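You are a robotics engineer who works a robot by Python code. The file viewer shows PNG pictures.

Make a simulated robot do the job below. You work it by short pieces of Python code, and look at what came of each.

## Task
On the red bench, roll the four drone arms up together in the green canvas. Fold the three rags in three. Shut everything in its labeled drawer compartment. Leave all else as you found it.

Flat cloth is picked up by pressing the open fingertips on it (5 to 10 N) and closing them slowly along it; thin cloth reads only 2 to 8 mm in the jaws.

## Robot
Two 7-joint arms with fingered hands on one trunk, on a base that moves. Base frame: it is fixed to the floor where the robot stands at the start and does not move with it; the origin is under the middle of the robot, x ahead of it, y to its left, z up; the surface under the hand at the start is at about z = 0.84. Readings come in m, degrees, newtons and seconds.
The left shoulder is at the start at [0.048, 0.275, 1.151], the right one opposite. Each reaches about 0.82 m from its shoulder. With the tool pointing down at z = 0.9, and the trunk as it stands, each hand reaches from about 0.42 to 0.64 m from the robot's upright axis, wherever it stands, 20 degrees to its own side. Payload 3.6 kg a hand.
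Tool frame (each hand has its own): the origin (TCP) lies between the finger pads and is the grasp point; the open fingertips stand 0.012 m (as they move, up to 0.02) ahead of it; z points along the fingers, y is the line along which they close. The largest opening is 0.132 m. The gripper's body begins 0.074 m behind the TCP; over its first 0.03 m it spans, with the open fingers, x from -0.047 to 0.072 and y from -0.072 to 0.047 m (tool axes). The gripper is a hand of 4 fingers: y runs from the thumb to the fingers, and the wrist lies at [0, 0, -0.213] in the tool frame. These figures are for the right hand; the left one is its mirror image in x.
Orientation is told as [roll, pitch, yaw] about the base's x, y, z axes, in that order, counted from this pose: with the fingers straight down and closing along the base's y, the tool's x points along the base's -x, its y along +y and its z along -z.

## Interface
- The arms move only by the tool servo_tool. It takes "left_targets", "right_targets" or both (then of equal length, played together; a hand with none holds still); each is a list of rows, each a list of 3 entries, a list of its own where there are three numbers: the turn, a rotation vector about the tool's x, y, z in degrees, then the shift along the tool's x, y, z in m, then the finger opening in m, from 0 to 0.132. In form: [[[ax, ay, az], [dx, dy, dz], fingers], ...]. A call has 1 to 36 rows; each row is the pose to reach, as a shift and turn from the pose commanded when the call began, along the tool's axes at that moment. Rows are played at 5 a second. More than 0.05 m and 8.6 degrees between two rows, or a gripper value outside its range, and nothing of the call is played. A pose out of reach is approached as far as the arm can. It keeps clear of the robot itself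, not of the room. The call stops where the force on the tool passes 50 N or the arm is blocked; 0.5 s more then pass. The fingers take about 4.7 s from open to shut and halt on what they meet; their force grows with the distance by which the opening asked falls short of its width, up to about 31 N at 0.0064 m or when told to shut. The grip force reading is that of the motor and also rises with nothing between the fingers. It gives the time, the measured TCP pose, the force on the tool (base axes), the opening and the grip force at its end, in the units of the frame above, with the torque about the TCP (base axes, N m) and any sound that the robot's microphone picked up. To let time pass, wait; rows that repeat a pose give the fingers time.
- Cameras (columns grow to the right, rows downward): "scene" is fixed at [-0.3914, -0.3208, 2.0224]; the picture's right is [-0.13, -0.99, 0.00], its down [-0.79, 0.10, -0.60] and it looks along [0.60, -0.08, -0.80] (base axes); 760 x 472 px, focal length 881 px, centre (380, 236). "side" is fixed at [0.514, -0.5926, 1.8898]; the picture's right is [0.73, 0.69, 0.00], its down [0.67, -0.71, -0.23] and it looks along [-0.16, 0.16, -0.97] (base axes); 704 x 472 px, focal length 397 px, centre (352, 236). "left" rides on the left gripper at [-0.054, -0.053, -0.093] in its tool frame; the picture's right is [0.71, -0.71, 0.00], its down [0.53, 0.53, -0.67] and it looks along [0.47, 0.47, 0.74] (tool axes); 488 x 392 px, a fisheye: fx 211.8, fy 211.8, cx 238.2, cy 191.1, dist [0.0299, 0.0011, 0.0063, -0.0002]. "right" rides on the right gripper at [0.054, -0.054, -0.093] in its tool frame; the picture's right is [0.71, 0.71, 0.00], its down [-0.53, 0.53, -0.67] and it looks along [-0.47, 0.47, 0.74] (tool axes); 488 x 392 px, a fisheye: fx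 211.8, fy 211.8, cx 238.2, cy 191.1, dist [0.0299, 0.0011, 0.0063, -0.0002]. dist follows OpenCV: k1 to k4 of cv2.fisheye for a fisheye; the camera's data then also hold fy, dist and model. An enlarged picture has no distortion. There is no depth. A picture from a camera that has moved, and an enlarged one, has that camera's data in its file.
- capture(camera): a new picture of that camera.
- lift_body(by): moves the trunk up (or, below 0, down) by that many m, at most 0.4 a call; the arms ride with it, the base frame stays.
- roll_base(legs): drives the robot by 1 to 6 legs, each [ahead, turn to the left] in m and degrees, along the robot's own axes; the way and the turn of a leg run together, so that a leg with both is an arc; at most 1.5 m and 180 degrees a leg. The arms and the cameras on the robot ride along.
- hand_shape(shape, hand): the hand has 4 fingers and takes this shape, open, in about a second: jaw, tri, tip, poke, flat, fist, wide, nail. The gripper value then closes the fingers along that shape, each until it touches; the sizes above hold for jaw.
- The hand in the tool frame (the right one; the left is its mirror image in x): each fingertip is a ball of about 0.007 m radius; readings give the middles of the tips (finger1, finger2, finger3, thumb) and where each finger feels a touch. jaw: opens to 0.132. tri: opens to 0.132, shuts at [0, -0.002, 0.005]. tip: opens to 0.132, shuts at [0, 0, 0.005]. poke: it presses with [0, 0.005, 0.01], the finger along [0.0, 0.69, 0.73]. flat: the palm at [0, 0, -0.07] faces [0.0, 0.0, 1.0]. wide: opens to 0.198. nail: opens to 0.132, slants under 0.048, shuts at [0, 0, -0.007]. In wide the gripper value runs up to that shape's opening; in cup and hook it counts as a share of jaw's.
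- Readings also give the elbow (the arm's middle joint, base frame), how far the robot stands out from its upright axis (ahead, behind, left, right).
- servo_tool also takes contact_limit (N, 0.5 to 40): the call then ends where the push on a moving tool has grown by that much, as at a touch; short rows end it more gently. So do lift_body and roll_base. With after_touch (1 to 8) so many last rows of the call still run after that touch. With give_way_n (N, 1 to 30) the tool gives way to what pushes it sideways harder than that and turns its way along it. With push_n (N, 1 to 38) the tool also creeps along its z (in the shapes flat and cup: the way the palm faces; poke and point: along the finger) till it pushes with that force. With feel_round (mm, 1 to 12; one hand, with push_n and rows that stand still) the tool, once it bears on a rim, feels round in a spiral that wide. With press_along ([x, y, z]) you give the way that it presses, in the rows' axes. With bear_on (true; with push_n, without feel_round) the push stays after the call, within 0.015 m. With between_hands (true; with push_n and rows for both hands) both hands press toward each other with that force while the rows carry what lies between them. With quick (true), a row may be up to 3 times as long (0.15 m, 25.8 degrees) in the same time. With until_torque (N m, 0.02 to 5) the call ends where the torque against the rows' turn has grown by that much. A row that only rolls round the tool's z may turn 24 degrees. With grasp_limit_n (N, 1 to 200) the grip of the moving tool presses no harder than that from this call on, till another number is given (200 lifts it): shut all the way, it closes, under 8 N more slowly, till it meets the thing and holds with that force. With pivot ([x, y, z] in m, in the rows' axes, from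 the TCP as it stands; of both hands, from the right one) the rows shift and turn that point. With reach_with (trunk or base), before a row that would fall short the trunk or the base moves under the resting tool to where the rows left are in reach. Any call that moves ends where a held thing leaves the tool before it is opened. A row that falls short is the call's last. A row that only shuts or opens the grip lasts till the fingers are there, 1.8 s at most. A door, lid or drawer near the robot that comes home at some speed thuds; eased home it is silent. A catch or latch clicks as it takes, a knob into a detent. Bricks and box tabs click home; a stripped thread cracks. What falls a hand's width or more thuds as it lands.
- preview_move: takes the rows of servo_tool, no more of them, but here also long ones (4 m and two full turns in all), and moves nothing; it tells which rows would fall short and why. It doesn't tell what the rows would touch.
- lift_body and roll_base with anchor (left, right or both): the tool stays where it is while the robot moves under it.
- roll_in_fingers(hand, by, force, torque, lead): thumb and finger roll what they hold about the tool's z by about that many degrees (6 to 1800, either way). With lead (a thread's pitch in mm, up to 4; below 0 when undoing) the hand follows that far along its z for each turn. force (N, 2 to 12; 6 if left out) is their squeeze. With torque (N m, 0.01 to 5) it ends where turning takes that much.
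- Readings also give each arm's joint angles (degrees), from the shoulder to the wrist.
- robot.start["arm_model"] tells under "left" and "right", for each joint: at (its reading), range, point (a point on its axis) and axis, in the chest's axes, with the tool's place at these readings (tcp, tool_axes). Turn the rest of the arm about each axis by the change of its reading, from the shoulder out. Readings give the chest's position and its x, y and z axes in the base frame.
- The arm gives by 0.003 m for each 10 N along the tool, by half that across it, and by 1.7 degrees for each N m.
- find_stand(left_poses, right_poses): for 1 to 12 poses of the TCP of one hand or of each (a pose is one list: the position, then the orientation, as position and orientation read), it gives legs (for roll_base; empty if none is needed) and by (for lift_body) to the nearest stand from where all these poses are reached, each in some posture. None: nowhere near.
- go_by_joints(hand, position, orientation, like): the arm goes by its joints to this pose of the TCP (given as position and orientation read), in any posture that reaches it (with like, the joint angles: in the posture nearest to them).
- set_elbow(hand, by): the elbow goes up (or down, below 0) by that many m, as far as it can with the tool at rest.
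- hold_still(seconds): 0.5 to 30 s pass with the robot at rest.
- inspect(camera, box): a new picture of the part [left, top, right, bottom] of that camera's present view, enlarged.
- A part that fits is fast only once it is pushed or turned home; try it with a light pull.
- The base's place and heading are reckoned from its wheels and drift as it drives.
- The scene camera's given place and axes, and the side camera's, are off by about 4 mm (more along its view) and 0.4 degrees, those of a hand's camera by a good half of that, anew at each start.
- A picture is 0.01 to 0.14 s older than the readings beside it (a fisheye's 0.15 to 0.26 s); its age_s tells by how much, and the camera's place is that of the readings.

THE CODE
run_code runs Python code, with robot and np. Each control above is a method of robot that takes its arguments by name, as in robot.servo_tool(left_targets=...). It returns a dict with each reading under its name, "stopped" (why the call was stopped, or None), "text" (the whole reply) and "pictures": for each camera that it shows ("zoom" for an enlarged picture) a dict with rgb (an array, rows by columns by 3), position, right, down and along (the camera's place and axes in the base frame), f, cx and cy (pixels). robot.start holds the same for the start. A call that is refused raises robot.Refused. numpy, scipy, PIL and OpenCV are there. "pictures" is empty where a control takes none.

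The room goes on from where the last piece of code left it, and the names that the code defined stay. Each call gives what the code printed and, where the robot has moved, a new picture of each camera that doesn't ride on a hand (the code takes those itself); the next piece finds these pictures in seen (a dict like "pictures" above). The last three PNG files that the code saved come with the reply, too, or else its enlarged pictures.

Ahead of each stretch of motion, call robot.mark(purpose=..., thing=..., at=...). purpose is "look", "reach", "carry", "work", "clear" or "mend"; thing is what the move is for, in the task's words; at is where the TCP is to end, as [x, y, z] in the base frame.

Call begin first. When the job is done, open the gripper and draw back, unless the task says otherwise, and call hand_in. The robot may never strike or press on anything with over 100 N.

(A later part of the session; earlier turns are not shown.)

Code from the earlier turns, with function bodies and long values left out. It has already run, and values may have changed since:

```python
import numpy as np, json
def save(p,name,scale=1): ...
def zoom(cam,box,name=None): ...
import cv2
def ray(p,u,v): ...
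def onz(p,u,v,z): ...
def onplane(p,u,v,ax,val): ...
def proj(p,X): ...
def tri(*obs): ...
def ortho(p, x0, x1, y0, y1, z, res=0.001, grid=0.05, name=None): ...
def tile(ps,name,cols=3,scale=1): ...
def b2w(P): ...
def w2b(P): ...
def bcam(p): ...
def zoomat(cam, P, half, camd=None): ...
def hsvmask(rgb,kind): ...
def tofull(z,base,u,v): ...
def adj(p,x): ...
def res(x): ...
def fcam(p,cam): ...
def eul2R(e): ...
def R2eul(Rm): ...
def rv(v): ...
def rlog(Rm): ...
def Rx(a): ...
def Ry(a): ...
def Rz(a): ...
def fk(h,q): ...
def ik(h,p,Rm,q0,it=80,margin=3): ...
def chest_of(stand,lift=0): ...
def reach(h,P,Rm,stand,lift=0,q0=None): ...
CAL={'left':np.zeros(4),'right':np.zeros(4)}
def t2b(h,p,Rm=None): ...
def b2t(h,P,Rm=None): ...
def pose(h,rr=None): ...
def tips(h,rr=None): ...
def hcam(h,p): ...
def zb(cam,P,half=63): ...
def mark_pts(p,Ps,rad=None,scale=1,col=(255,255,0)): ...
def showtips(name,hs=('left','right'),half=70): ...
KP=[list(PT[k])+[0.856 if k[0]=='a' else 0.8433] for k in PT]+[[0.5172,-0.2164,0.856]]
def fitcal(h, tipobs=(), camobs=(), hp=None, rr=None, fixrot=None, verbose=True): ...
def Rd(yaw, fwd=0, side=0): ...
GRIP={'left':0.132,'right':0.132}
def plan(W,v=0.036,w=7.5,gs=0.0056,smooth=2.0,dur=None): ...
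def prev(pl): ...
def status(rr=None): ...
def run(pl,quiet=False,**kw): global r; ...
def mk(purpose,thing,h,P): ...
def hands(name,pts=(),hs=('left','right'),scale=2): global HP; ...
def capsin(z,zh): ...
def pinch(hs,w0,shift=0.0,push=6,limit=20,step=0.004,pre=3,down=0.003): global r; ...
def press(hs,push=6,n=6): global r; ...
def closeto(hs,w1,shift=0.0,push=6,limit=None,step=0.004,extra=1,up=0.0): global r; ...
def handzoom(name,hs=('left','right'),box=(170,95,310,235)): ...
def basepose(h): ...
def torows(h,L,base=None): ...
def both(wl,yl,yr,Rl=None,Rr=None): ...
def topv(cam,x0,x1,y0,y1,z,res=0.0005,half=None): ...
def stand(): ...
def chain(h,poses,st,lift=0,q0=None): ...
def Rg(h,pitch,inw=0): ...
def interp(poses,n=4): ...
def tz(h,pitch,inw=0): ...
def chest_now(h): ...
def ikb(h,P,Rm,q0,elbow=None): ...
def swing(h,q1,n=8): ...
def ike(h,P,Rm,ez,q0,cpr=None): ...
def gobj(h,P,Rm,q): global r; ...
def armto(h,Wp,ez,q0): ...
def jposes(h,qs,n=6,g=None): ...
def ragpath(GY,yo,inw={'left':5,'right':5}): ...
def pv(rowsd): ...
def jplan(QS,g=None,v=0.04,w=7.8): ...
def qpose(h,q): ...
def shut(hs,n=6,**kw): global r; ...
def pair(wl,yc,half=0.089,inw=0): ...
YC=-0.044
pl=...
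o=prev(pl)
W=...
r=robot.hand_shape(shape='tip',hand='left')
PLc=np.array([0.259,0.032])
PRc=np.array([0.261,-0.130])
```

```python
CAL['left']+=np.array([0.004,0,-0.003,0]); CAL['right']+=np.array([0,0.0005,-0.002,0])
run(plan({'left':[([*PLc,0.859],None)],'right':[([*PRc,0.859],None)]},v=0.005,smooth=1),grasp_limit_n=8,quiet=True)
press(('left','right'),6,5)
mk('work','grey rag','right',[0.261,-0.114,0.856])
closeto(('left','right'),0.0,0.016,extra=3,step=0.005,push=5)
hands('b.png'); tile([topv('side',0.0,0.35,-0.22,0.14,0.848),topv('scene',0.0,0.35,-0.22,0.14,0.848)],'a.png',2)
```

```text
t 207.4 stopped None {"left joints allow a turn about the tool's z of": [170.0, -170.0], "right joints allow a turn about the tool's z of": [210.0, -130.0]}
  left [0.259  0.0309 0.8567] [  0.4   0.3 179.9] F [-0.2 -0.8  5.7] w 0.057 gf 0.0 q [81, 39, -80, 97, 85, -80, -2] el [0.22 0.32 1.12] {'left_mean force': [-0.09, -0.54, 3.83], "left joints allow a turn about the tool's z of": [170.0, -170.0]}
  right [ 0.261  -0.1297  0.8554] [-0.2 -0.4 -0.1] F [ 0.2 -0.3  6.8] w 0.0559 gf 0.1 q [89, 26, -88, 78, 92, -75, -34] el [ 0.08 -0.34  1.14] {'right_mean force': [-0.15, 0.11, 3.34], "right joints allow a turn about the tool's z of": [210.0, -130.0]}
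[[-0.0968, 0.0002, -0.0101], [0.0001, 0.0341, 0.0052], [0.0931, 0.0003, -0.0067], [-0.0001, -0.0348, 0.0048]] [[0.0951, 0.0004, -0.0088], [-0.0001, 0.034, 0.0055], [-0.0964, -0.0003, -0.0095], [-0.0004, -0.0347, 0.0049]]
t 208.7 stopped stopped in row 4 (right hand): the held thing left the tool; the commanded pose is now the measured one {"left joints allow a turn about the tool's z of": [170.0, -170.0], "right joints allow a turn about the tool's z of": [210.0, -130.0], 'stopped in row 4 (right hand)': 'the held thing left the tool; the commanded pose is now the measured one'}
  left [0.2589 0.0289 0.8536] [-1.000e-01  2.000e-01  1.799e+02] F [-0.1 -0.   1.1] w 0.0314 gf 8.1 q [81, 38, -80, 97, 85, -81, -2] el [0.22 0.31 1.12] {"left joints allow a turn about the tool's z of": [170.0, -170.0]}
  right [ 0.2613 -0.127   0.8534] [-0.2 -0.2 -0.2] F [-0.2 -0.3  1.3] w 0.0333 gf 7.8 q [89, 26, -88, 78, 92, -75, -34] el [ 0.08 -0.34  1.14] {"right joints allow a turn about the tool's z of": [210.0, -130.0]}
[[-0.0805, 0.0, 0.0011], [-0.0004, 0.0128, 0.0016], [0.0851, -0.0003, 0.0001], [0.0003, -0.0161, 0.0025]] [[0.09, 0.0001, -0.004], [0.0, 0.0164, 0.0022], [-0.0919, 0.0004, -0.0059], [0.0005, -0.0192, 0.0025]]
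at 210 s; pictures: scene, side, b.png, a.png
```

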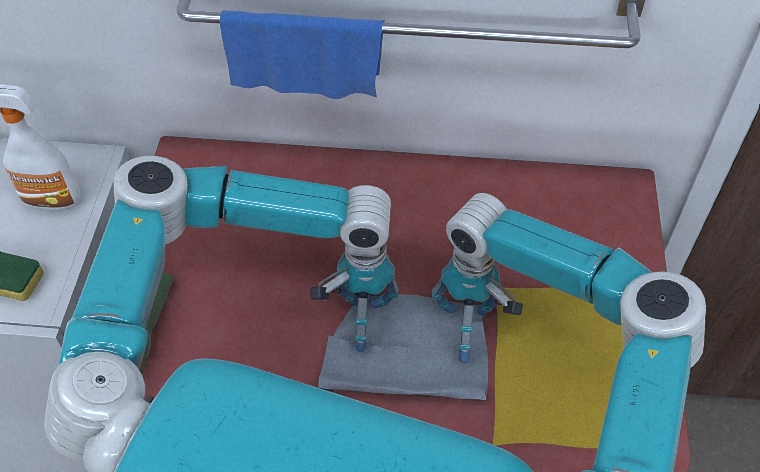

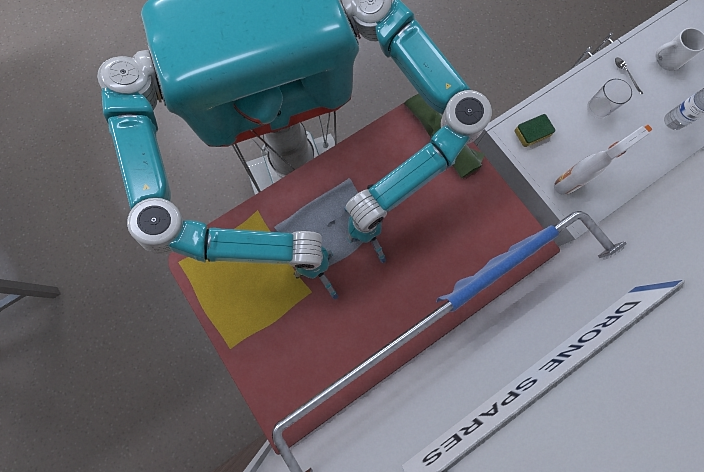

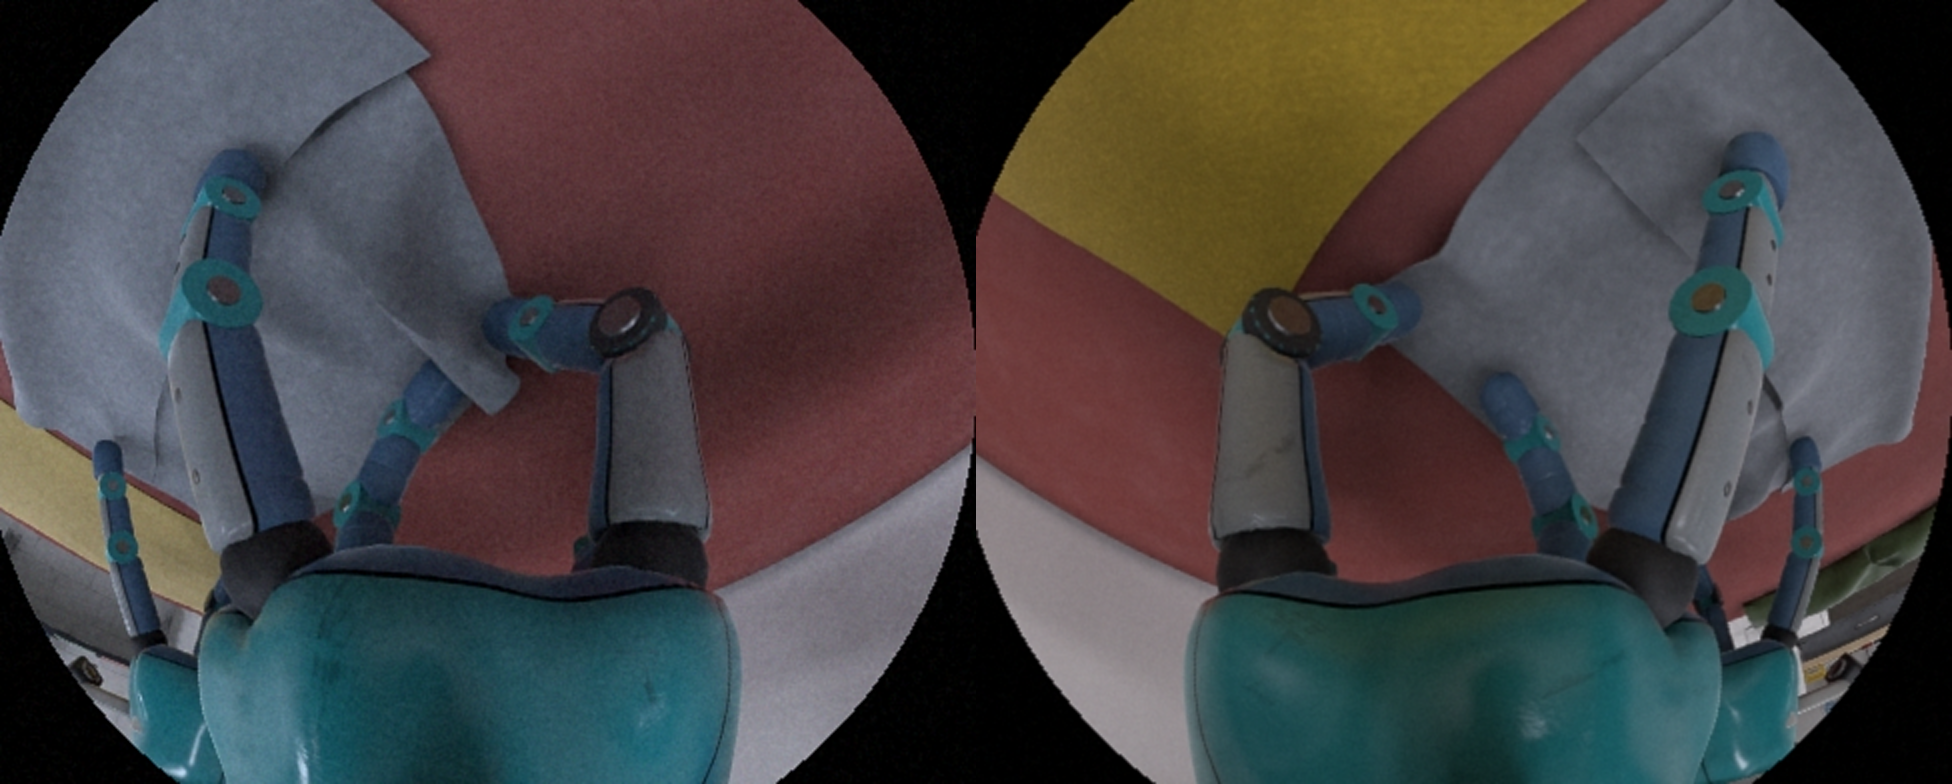

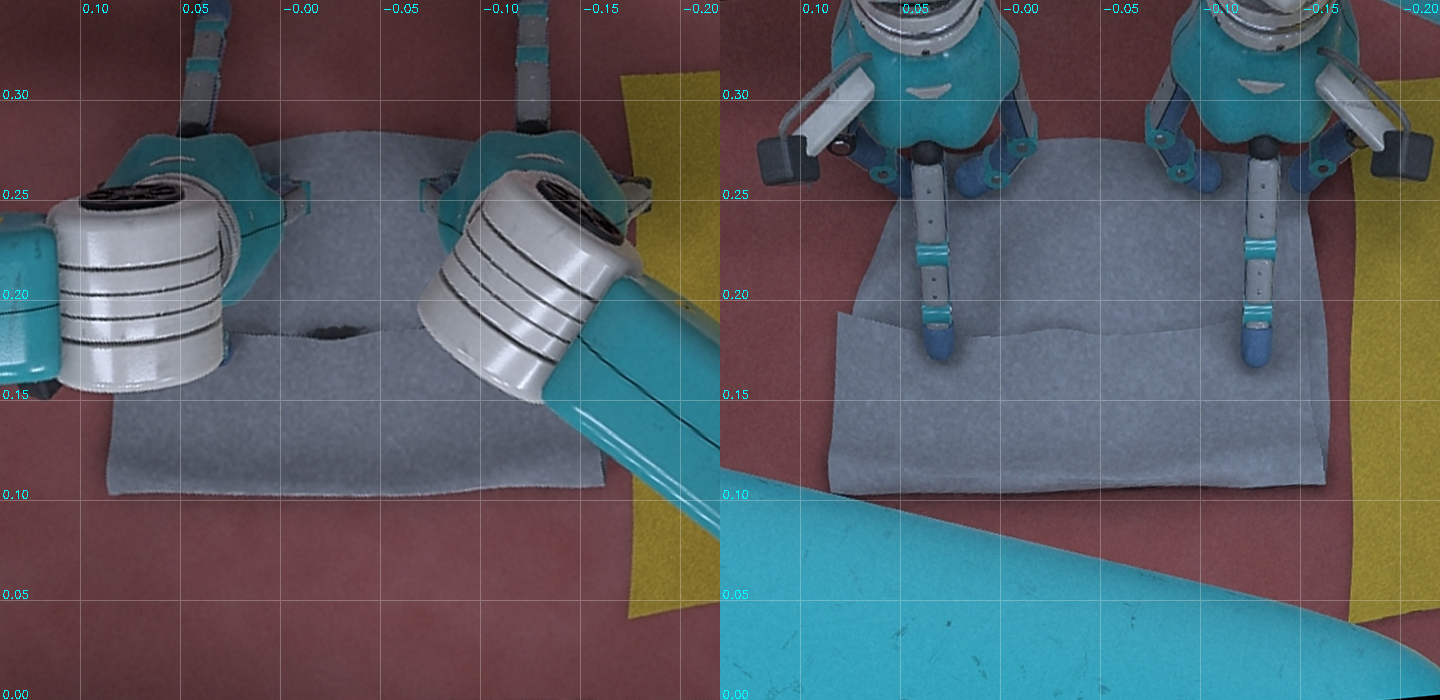

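```python
GRIP.update(left=0.032,right=0.032)
press(('left','right'),5,4)
closeto(('left','right'),0.0,{'left':0.008,'right':0.014},extra=3,step=0.004,push=4)
hands('b.png'); handzoom('a.png')
```

```text
t 210.7 stopped stopped in row 2 (right hand): the held thing left the tool; the commanded pose is now the measured one {"left joints allow a turn about the tool's z of": [170.0, -170.0], "right joints allow a turn about the tool's z of": [210.0, -130.0], 'stopped in row 2 (right hand)': 'the held thing left the tool; the commanded pose is now the measured one'}
  left [0.2591 0.0284 0.8571] [  0.    0.3 179.9] F [-0.1 -0.   3.6] w 0.034 gf 0.1 q [81, 39, -80, 97, 85, -81, -2] el [0.22 0.31 1.12] {'left_mean force': [-0.13, -0.45, 5.79], "left joints allow a turn about the tool's z of": [170.0, -170.0]}
  right [ 0.2605 -0.1267  0.855 ] [-0.1 -0.3 -0.2] F [-0.   0.9  5.3] w 0.0311 gf 0.1 q [89, 26, -88, 78, 92, -75, -34] el [ 0.08 -0.34  1.14] {'right_mean force': [-0.12, -0.06, 0.43], "right joints allow a turn about the tool's z of": [210.0, -130.0]}
[[-0.0911, 0.0003, -0.0045], [-0.0007, 0.0243, 0.0047], [0.0952, 0.0006, -0.0076], [0.0004, -0.025, 0.0064]] [[0.096, 0.0004, -0.0096], [0.0, 0.02, 0.0037], [-0.0937, -0.0004, -0.0079], [0.0003, -0.0205, 0.0043]]
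t 212.1 stopped stopped in row 4 (right hand): the held thing left the tool; the commanded pose is now the measured one {"left joints allow a turn about the tool's z of": [170.0, -170.0], "right joints allow a turn about the tool's z of": [210.0, -130.0], 'stopped in row 4 (right hand)': 'the held thing left the tool; the commanded pose is now the measured one'}
  left [0.259  0.0261 0.854 ] [0.000e+00 1.000e-01 1.799e+02] F [-0.4 -0.5  1.7] w 0.0174 gf 8.1 q [81, 38, -80, 96, 85, -81, -2] el [0.22 0.31 1.12] {"left joints allow a turn about the tool's z of": [170.0, -170.0]}
  right [ 0.2609 -0.1229  0.8537] [-0.1 -0.3 -0.2] F [0.  0.  0.7] w 0.0178 gf 8.2 q [89, 25, -88, 78, 92, -75, -34] el [ 0.08 -0.34  1.14] {"right joints allow a turn about the tool's z of": [210.0, -130.0]}
[[-0.0802, 0.0002, 0.0024], [-0.0002, 0.0058, -0.0004], [0.0765, -0.0003, 0.0029], [-0.0004, -0.0088, 0.0017]] [[0.094, -0.0001, -0.0072], [-0.0002, 0.0096, 0.0025], [-0.0926, 0.0002, -0.0074], [0.0005, -0.0124, 0.0033]]
at 212 s; pictures: scene, side, b.png, a.png
```

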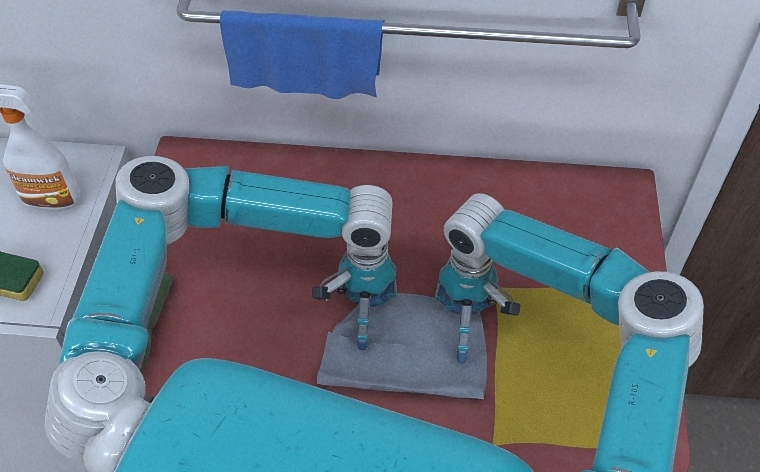

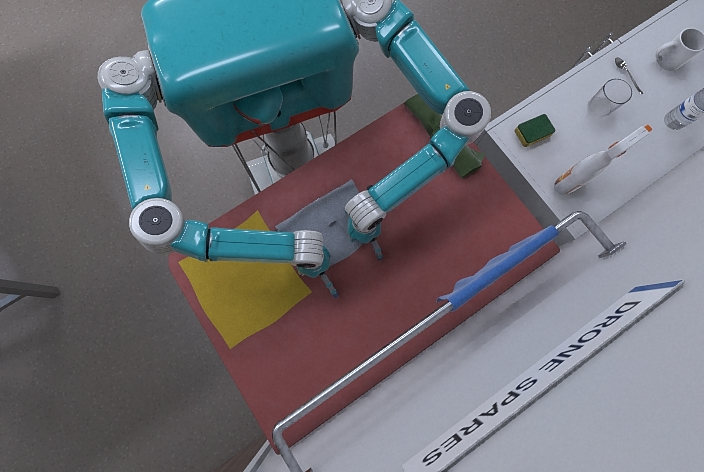

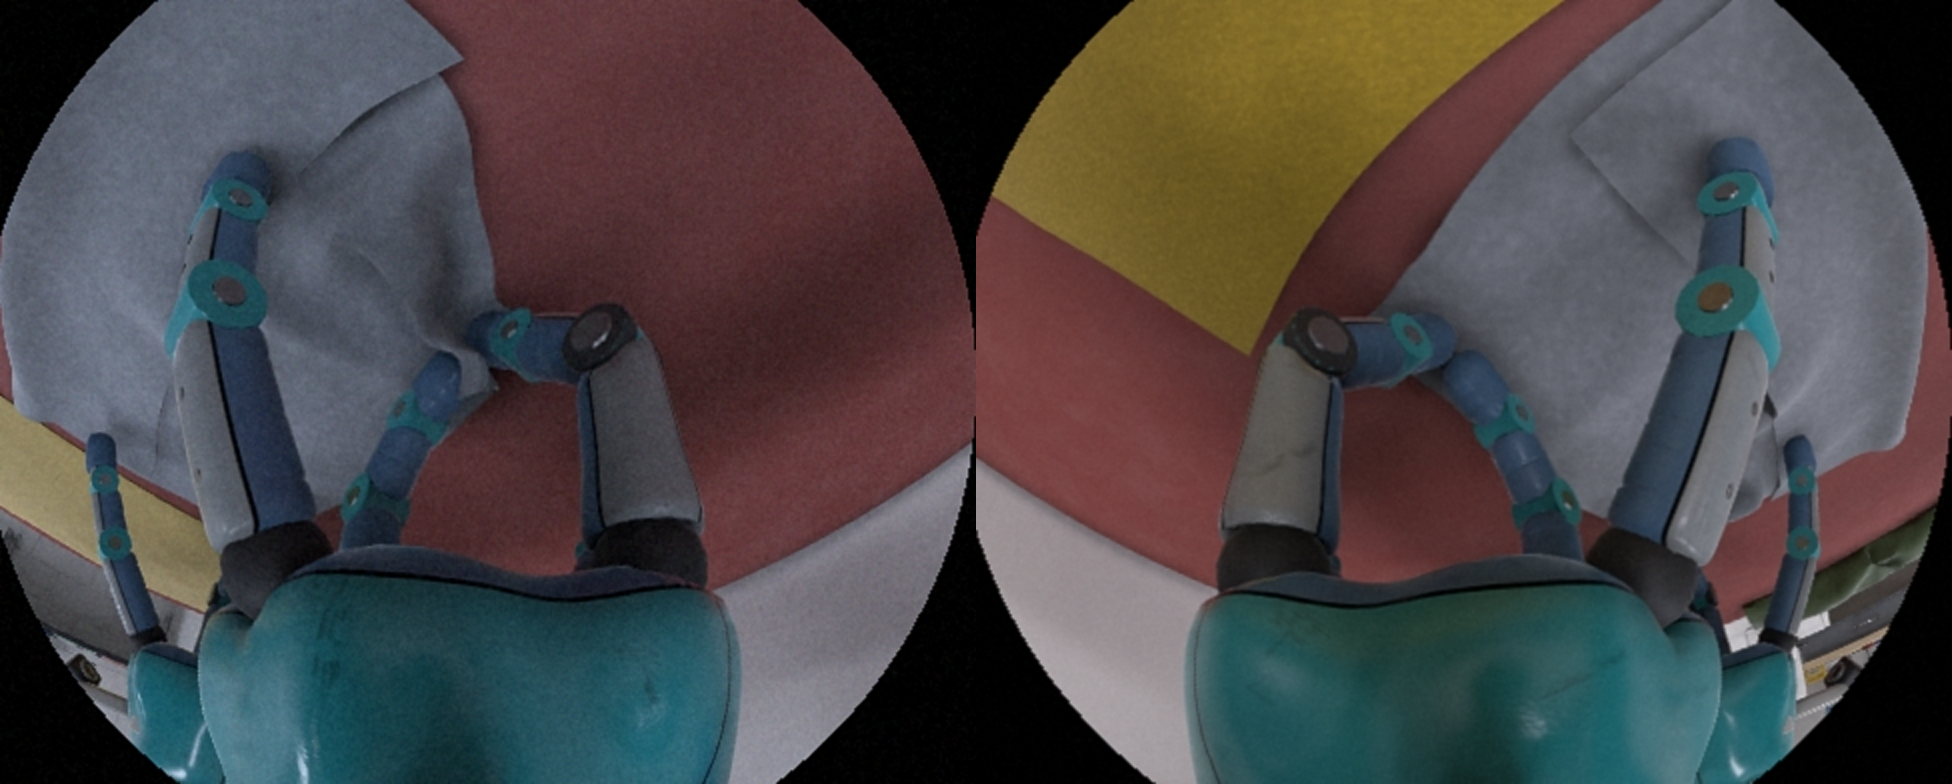

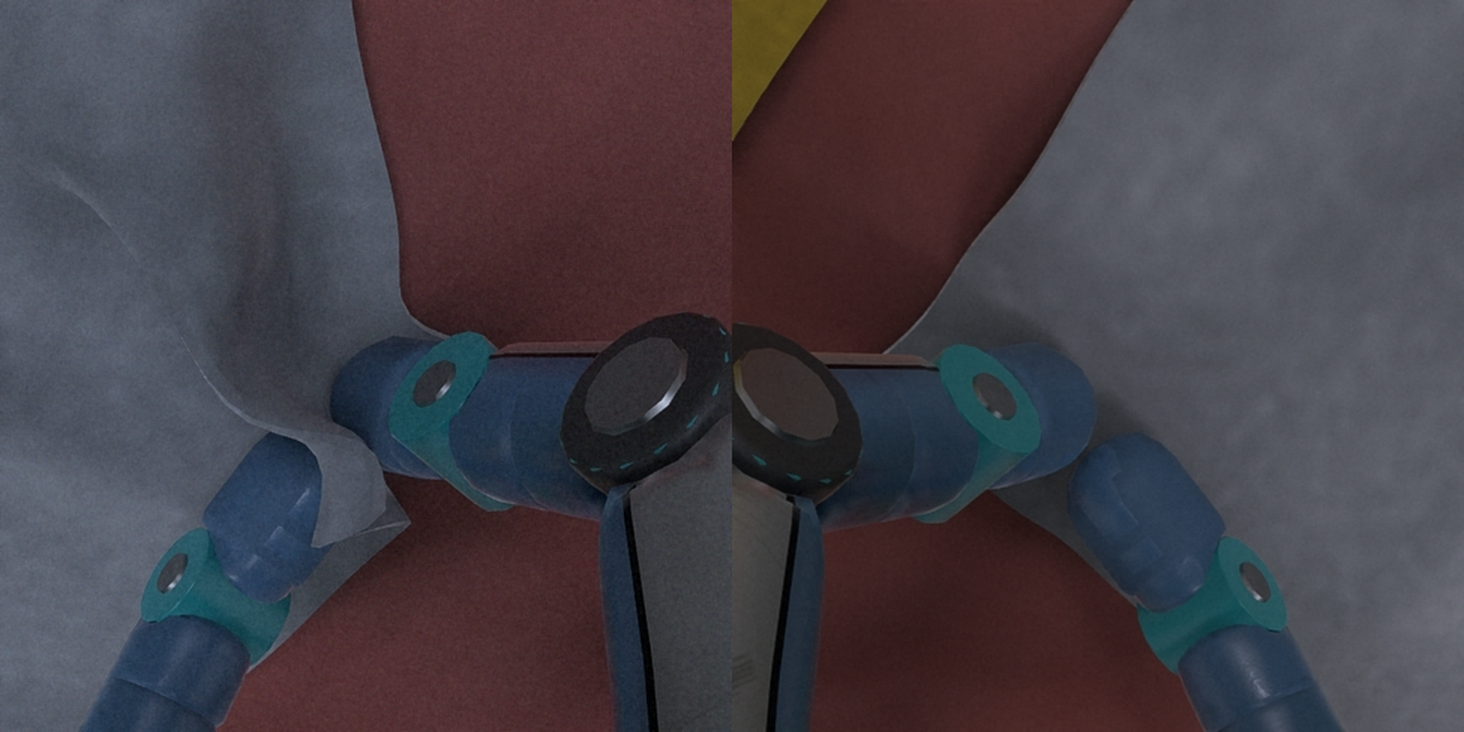

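```python
hr=hcam('right',HP['right']); print(onz(hr,(1385-976)/2,300/2,0.844),onz(hr,(1440-976)/2,397/2,0.844))
PL_,_=pose('left'); PR_,_=pose('right'); PRc=np.array([0.263,-0.108])
mk('mend','grey rag','right',[*PRc,0.856])
GRIP.update(left=0.0,right=0.018)
shut(('left',),5)
run(plan({'right':[([*PR_[:2],0.863],None,0.018),([*PRc,0.863],Rd(0),0.056),([*PRc,0.858],None,0.056)]},v=0.005,smooth=1))
hands('b.png')
```

```text
[ 0.26512703 -0.14694777  0.844     ] [ 0.28189583 -0.10902676  0.844     ]
t 213.8 stopped None {"left joints allow a turn about the tool's z of": [170.0, -170.0]}
  left [0.2592 0.0265 0.8548] [0.000e+00 1.000e-01 1.799e+02] F [-0.1 -0.2  2. ] w 0.0118 gf 8.1 q [81, 38, -80, 96, 85, -81, -2] el [0.22 0.31 1.12] {'left_mean force': [-0.07, -0.22, 2.05], "left joints allow a turn about the tool's z of": [170.0, -170.0]}
  right [ 0.261  -0.122   0.8559] [-0.  -0.3 -0.2] F [-0.2  1.1  5.7] w 0.0141 gf 0.0 q [89, 25, -87, 78, 92, -75, -34] el [ 0.08 -0.34  1.14] {'right_mean force': [0.13, 0.81, 4.35]}
[[-0.0776, -0.0006, 0.0028], [0.001, 0.0056, 0.0025], [0.0756, 0.0002, 0.0036], [0.0004, -0.0077, 0.0024]] [[0.0962, 0.0001, -0.0086], [-0.0006, 0.0138, 0.0049], [-0.0968, 0.0005, -0.0096], [0.0002, -0.0142, 0.0061]]
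t 216.3 stopped None {"right joints allow a turn about the tool's z of": [210.0, -130.0]}
  left [0.2594 0.0264 0.8547] [-1.000e-01  0.000e+00  1.799e+02] F [-0.3 -0.2  2.6] w 0.0118 gf 7.7 q [81, 38, -80, 96, 85, -81, -2] el [0.22 0.31 1.12] {}
  right [ 0.263  -0.1093  0.8567] [-0.1 -0.2 -0.2] F [-0.3  0.2  0.3] w 0.054 gf 0.1 q [89, 23, -87, 76, 92, -76, -34] el [ 0.08 -0.32  1.14] {"right joints allow a turn about the tool's z of": [210.0, -130.0]}
at 216 s; pictures: scene, side, b.png
```

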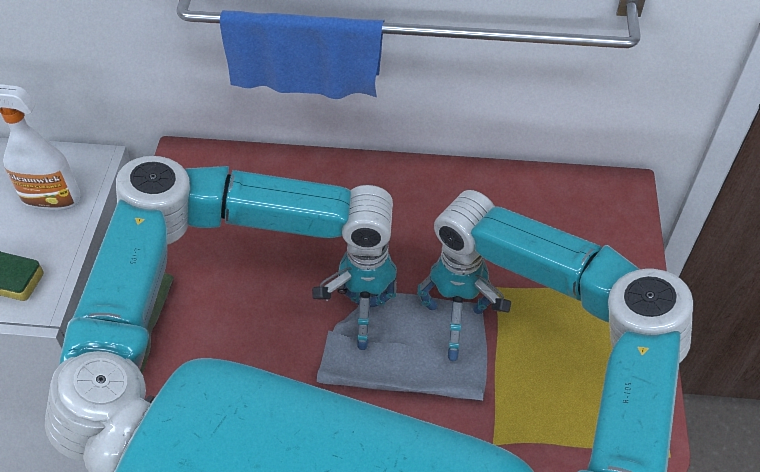

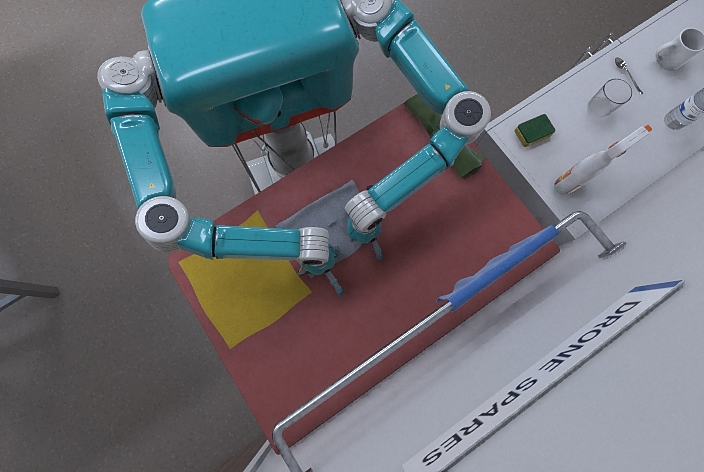

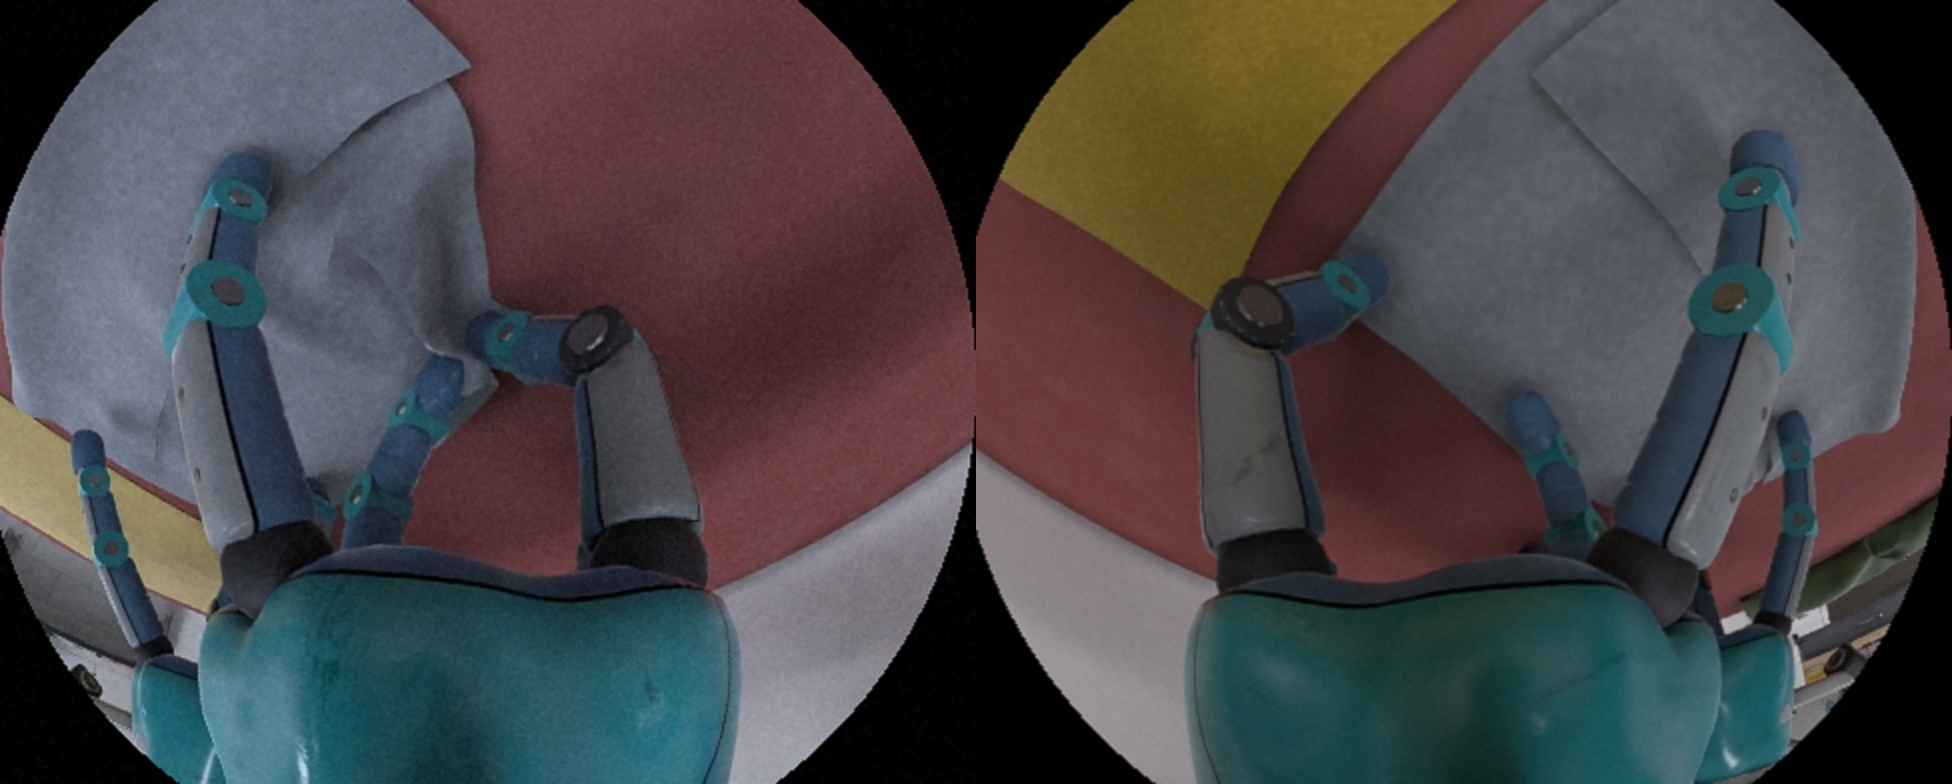

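```python
status()
showtips('st.png',('left','right'),0.09)
```

```text
t 216.3 stopped None {"right joints allow a turn about the tool's z of": [210.0, -130.0]}
  left [0.2594 0.0264 0.8547] [-1.000e-01  0.000e+00  1.799e+02] F [-0.3 -0.2  2.6] w 0.0118 gf 7.7 q [81, 38, -80, 96, 85, -81, -2] el [0.22 0.31 1.12] {}
  right [ 0.263  -0.1093  0.8567] [-0.1 -0.2 -0.2] F [-0.3  0.2  0.3] w 0.054 gf 0.1 q [89, 23, -87, 76, 92, -76, -34] el [ 0.08 -0.32  1.14] {"right joints allow a turn about the tool's z of": [210.0, -130.0]}
at 216 s; pictures: st.png
```

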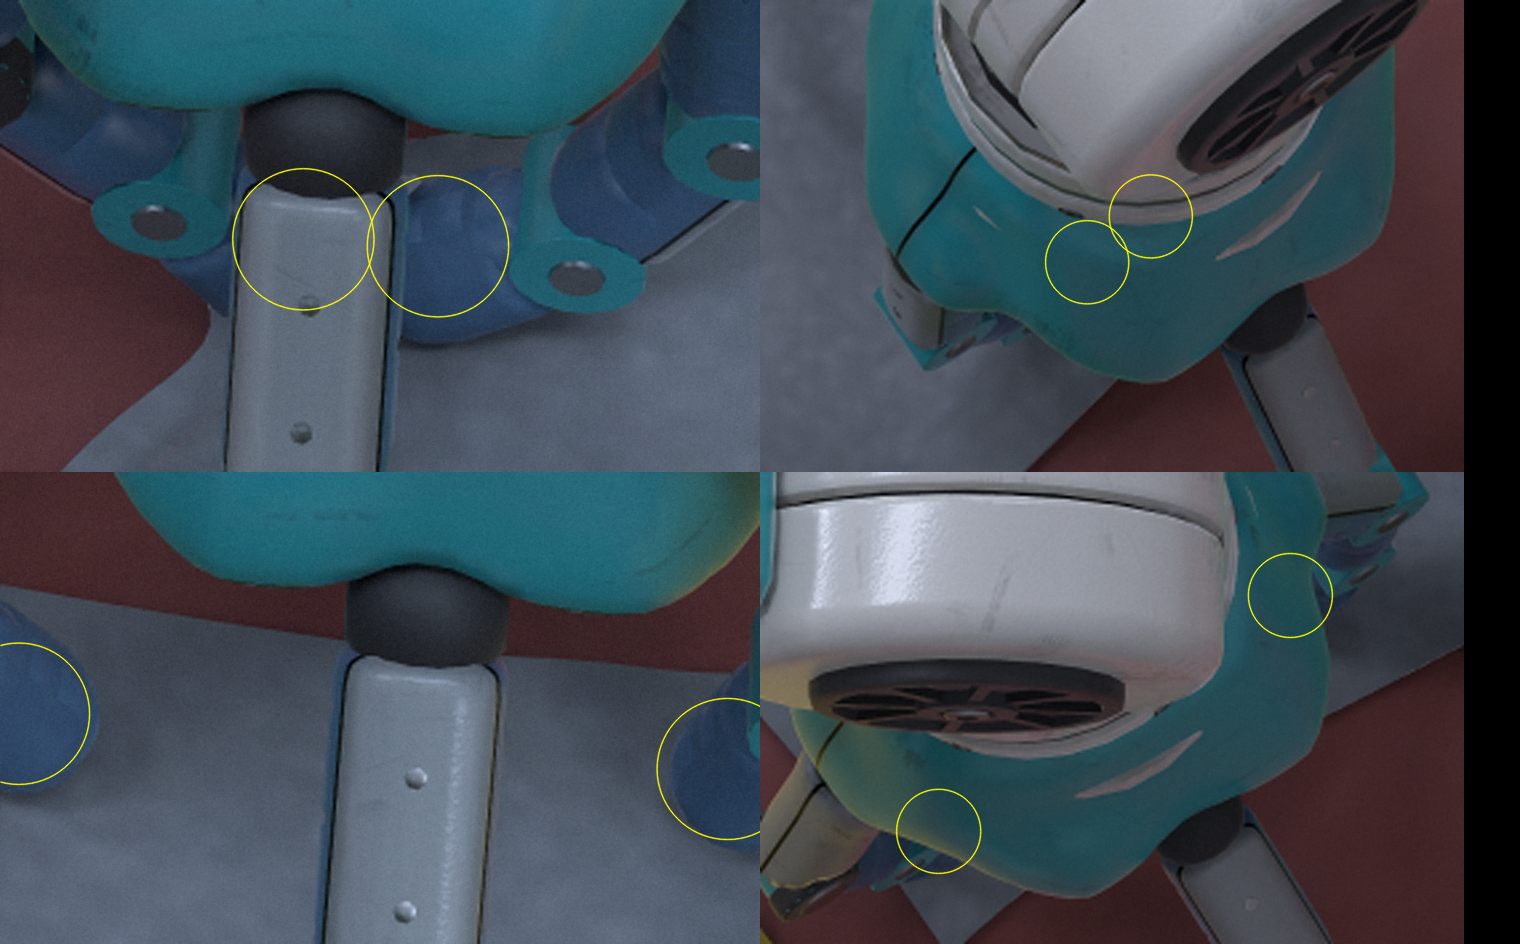

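```python
a=zb('scene',[0.22,-0.04,0.85],130); b=zb('side',[0.22,-0.04,0.85],90)
HP={h:robot.capture(camera=h)['pictures'][h] for h in ('left','right')}
tile([mark_pts(a,[]),mark_pts(b,[])]+[mark_pts(hcam(h,HP[h]),[],scale=2) for h in ('left','right')],'st.png',2)
print(r['left_fingertips'],r['right_fingertips']); print(tips('left'),tips('right'))
```

```text
[[-0.0776, -0.0006, 0.0028], [0.001, 0.0056, 0.0025], [0.0756, 0.0002, 0.0036], [0.0004, -0.0077, 0.0024]] [[0.0962, 0.0001, -0.0086], [0.0006, 0.0351, 0.0056], [-0.0968, 0.0005, -0.0096], [-0.0004, -0.0346, 0.0062]]
[[0.18180849 0.02715234 0.85194831]
 [0.26039343 0.02076381 0.85223748]
 [0.33500614 0.02598725 0.85114691]
 [0.25982525 0.03406502 0.8523607 ]] [[ 0.166752   -0.1087846   0.86499713]
 [ 0.26255234 -0.07422559  0.85106986]
 [ 0.35974726 -0.10922187  0.86667012]
 [ 0.26325099 -0.14393022  0.850595  ]]
at 216 s; pictures: st.png
```

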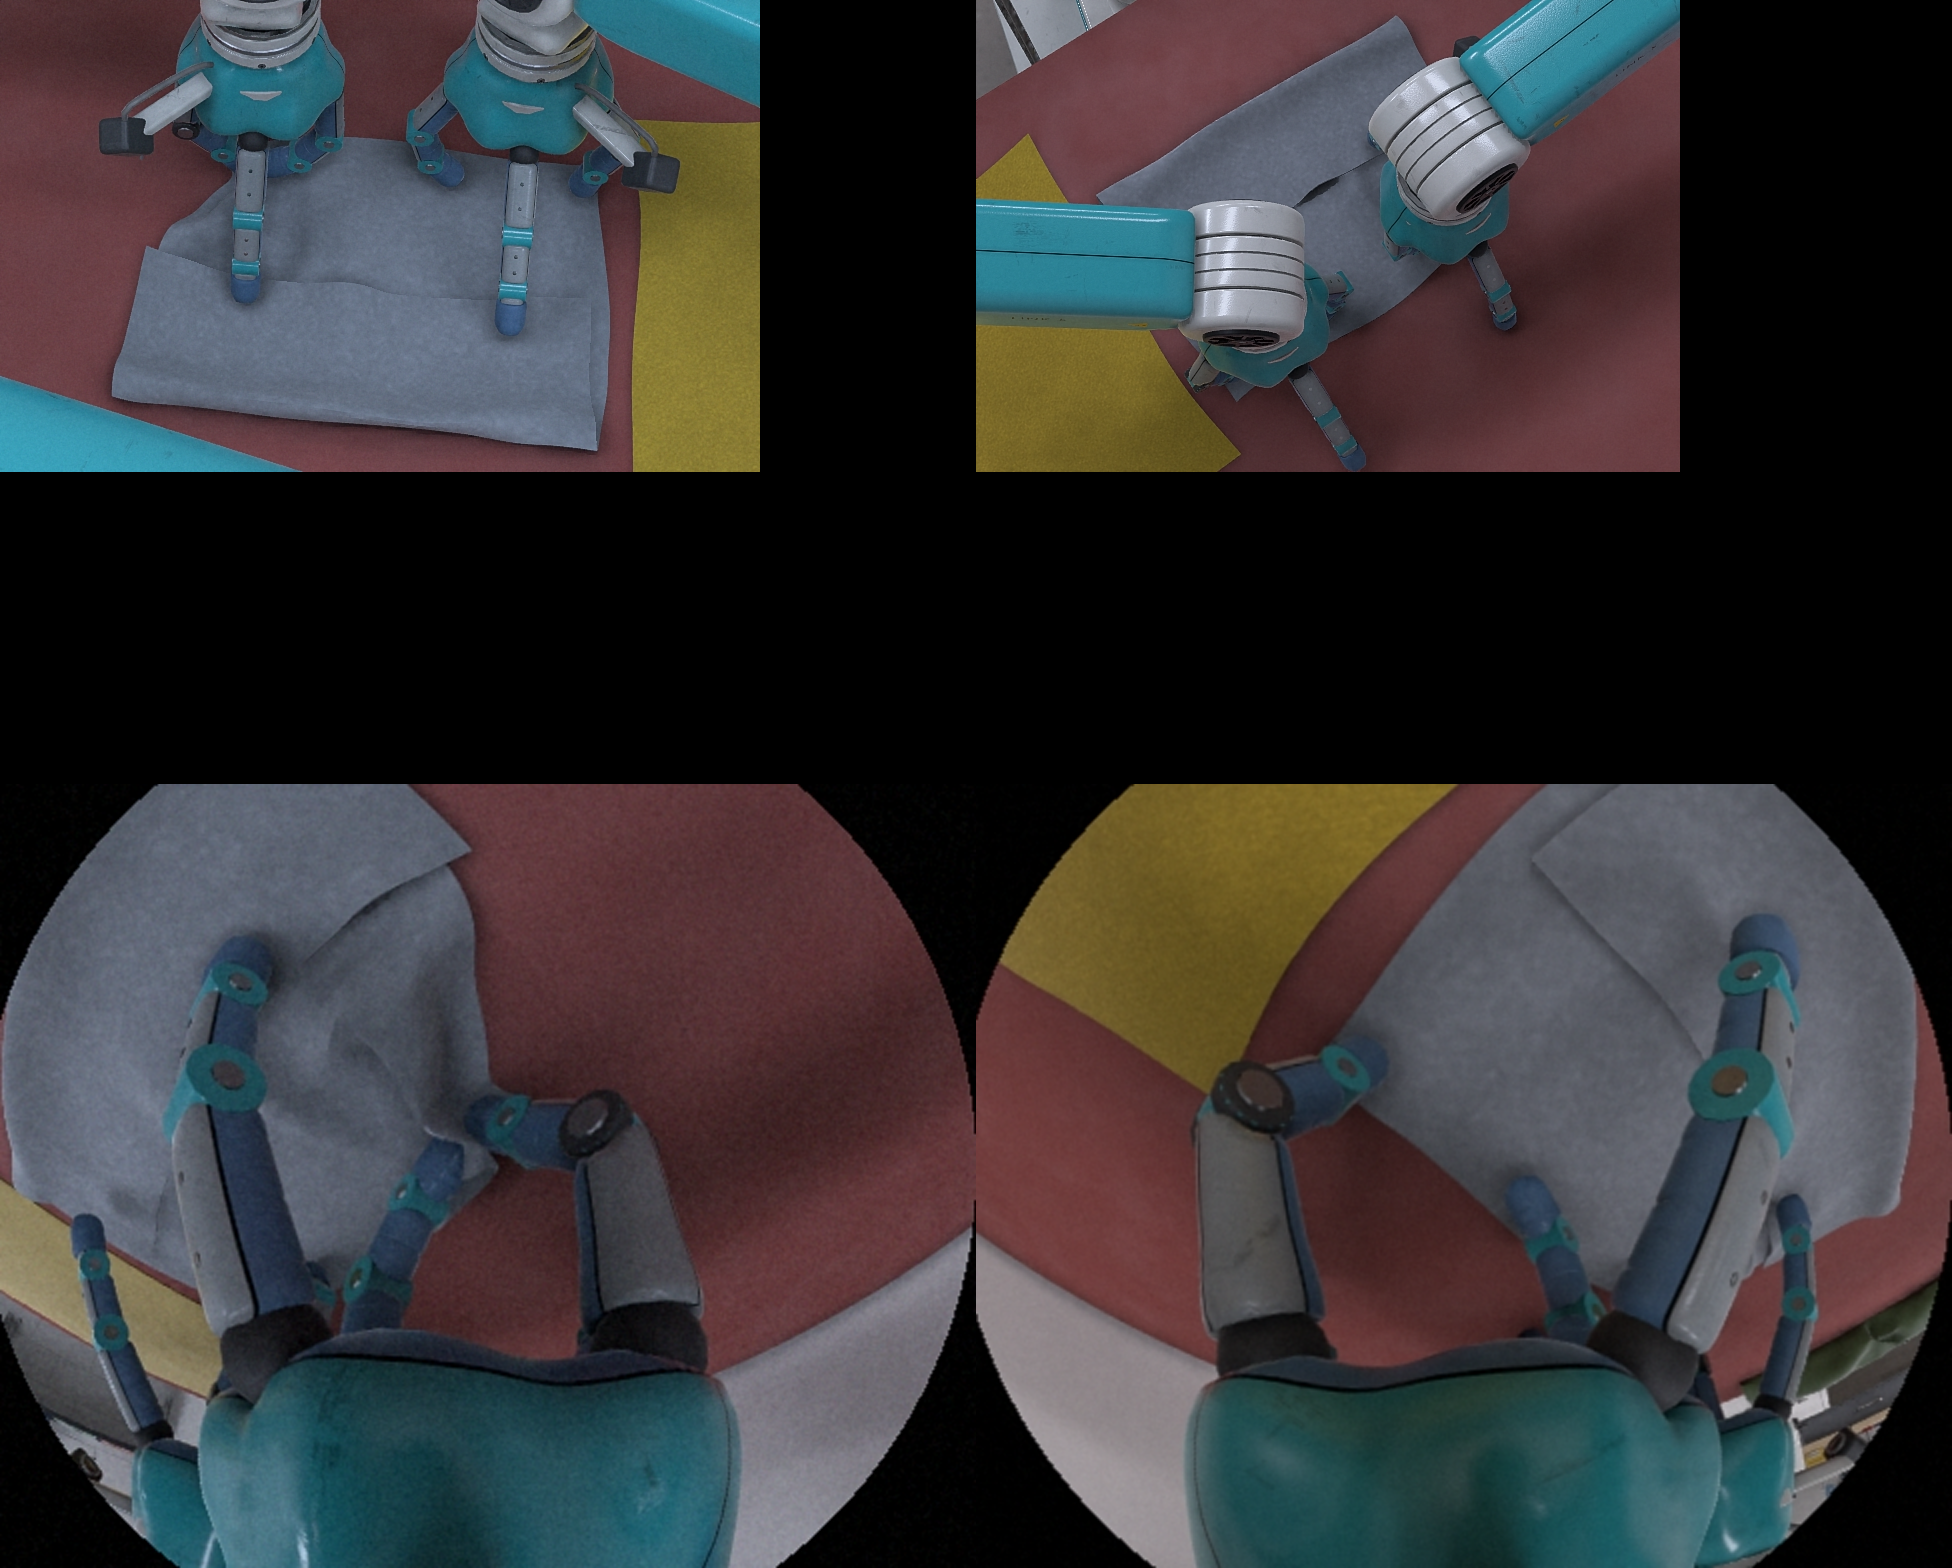

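```python
def pinch(hs,shift=0.016,sink=0.004,push=6,step=0.005,extra=3,w1=0.0,limit=None):
    global r
    kw={}; w0=GRIP[hs[0]]; n=int(np.ceil((w0-w1)/step-1e-6))
    for h in hs:
        s=shift[h] if isinstance(shift,dict) else shift
        rows=[[[0,0,0],[0,round(s*k/n,5),round(sink*min(1,k/(0.6*n)),5)],round(w0+(w1-w0)*k/n,4)] for k in range(1,n+1)]
        rows+=[rows[-1]]*extra; kw[h+'_targets']=rows; GRIP[h]=w1
    if push: kw['push_n']=push
    if limit: kw['grasp_limit_n']=limit
    r=robot.servo_tool(**kw); status(); print(r['left_fingertips'],r['right_fingertips'])
mk('reach','grey rag','right',[0.263,-0.093,0.854])
press(('right',),6,5)
pinch(('right',),0.016,0.004,6)
def look(name='st.png',P=(0.22,-0.04,0.85),h1=130,h2=90,hs=('left','right')):
    global HP
    a=zb('scene',P,h1); b=zb('side',P,h2)
    HP={h:robot.capture(camera=h)['pictures'][h] for h in hs}
    ims=[mark_pts(a,[]),mark_pts(b,[])]+[mark_pts(hcam(h,HP[h]),[],scale=2).resize((732,588)) if hasattr(mark_pts(a,[]),'resize') and not isinstance(mark_pts(a,[]),np.ndarray) else cv2.resize(mark_pts(hcam(h,HP[h]),[],scale=2),(732,588),interpolation=cv2.INTER_AREA) for h in hs]
    tile(ims,name,2)
import cv2
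look()
```

```text
t 217.5 stopped None {"right joints allow a turn about the tool's z of": [210.0, -130.0]}
  left [0.2592 0.0263 0.8547] [-1.000e-01  0.000e+00  1.799e+02] F [-0.1 -0.1  2.6] w 0.0118 gf 7.9 q [81, 38, -80, 96, 85, -81, -2] el [0.22 0.31 1.12] {'left_mean force': [-0.22, -0.26, 2.33]}
  right [ 0.2628 -0.1086  0.8551] [-0.   0.1 -0.2] F [ 0.1 -0.3  4.6] w 0.057 gf 0.0 q [89, 23, -87, 76, 92, -76, -34] el [ 0.08 -0.32  1.14] {'right_mean force': [-0.14, -0.1, 4.64], "right joints allow a turn about the tool's z of": [210.0, -130.0]}
[[-0.0776, -0.0006, 0.0028], [0.001, 0.0056, 0.0025], [0.0756, 0.0002, 0.0036], [0.0004, -0.0077, 0.0024]] [[0.0962, 0.0001, -0.0086], [0.0005, 0.0344, 0.0052], [-0.0968, 0.0005, -0.0096], [-0.0003, -0.0337, 0.0049]]
t 220.9 stopped None {"right joints allow a turn about the tool's z of": [210.0, -130.0]}
  left [0.2591 0.0264 0.8548] [-1.000e-01  0.000e+00  1.799e+02] F [-0.1 -0.2  2.3] w 0.0118 gf 7.9 q [81, 38, -80, 96, 85, -81, -2] el [0.22 0.31 1.12] {'left_mean force': [-0.14, -0.26, 2.32]}
  right [ 0.2624 -0.0926  0.8525] [-0.2  0.3 -0.1] F [-0.2 -1.   6.8] w 0.0137 gf 8.1 q [89, 20, -87, 73, 92, -76, -33] el [ 0.08 -0.31  1.14] {'right_mean force': [-0.6, -1.0, 7.27], "right joints allow a turn about the tool's z of": [210.0, -130.0]}
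[[-0.0768, 0.0006, 0.0028], [0.001, 0.0056, 0.0025], [0.0756, 0.0002, 0.0036], [0.0004, -0.0084, 0.0029]] [[0.0791, -0.0007, 0.0012], [-0.0007, 0.0048, 0.0019], [-0.0758, -0.0004, 0.0036], [0.0001, -0.0092, 0.002]]
at 221 s; pictures: scene, side, st.png
```

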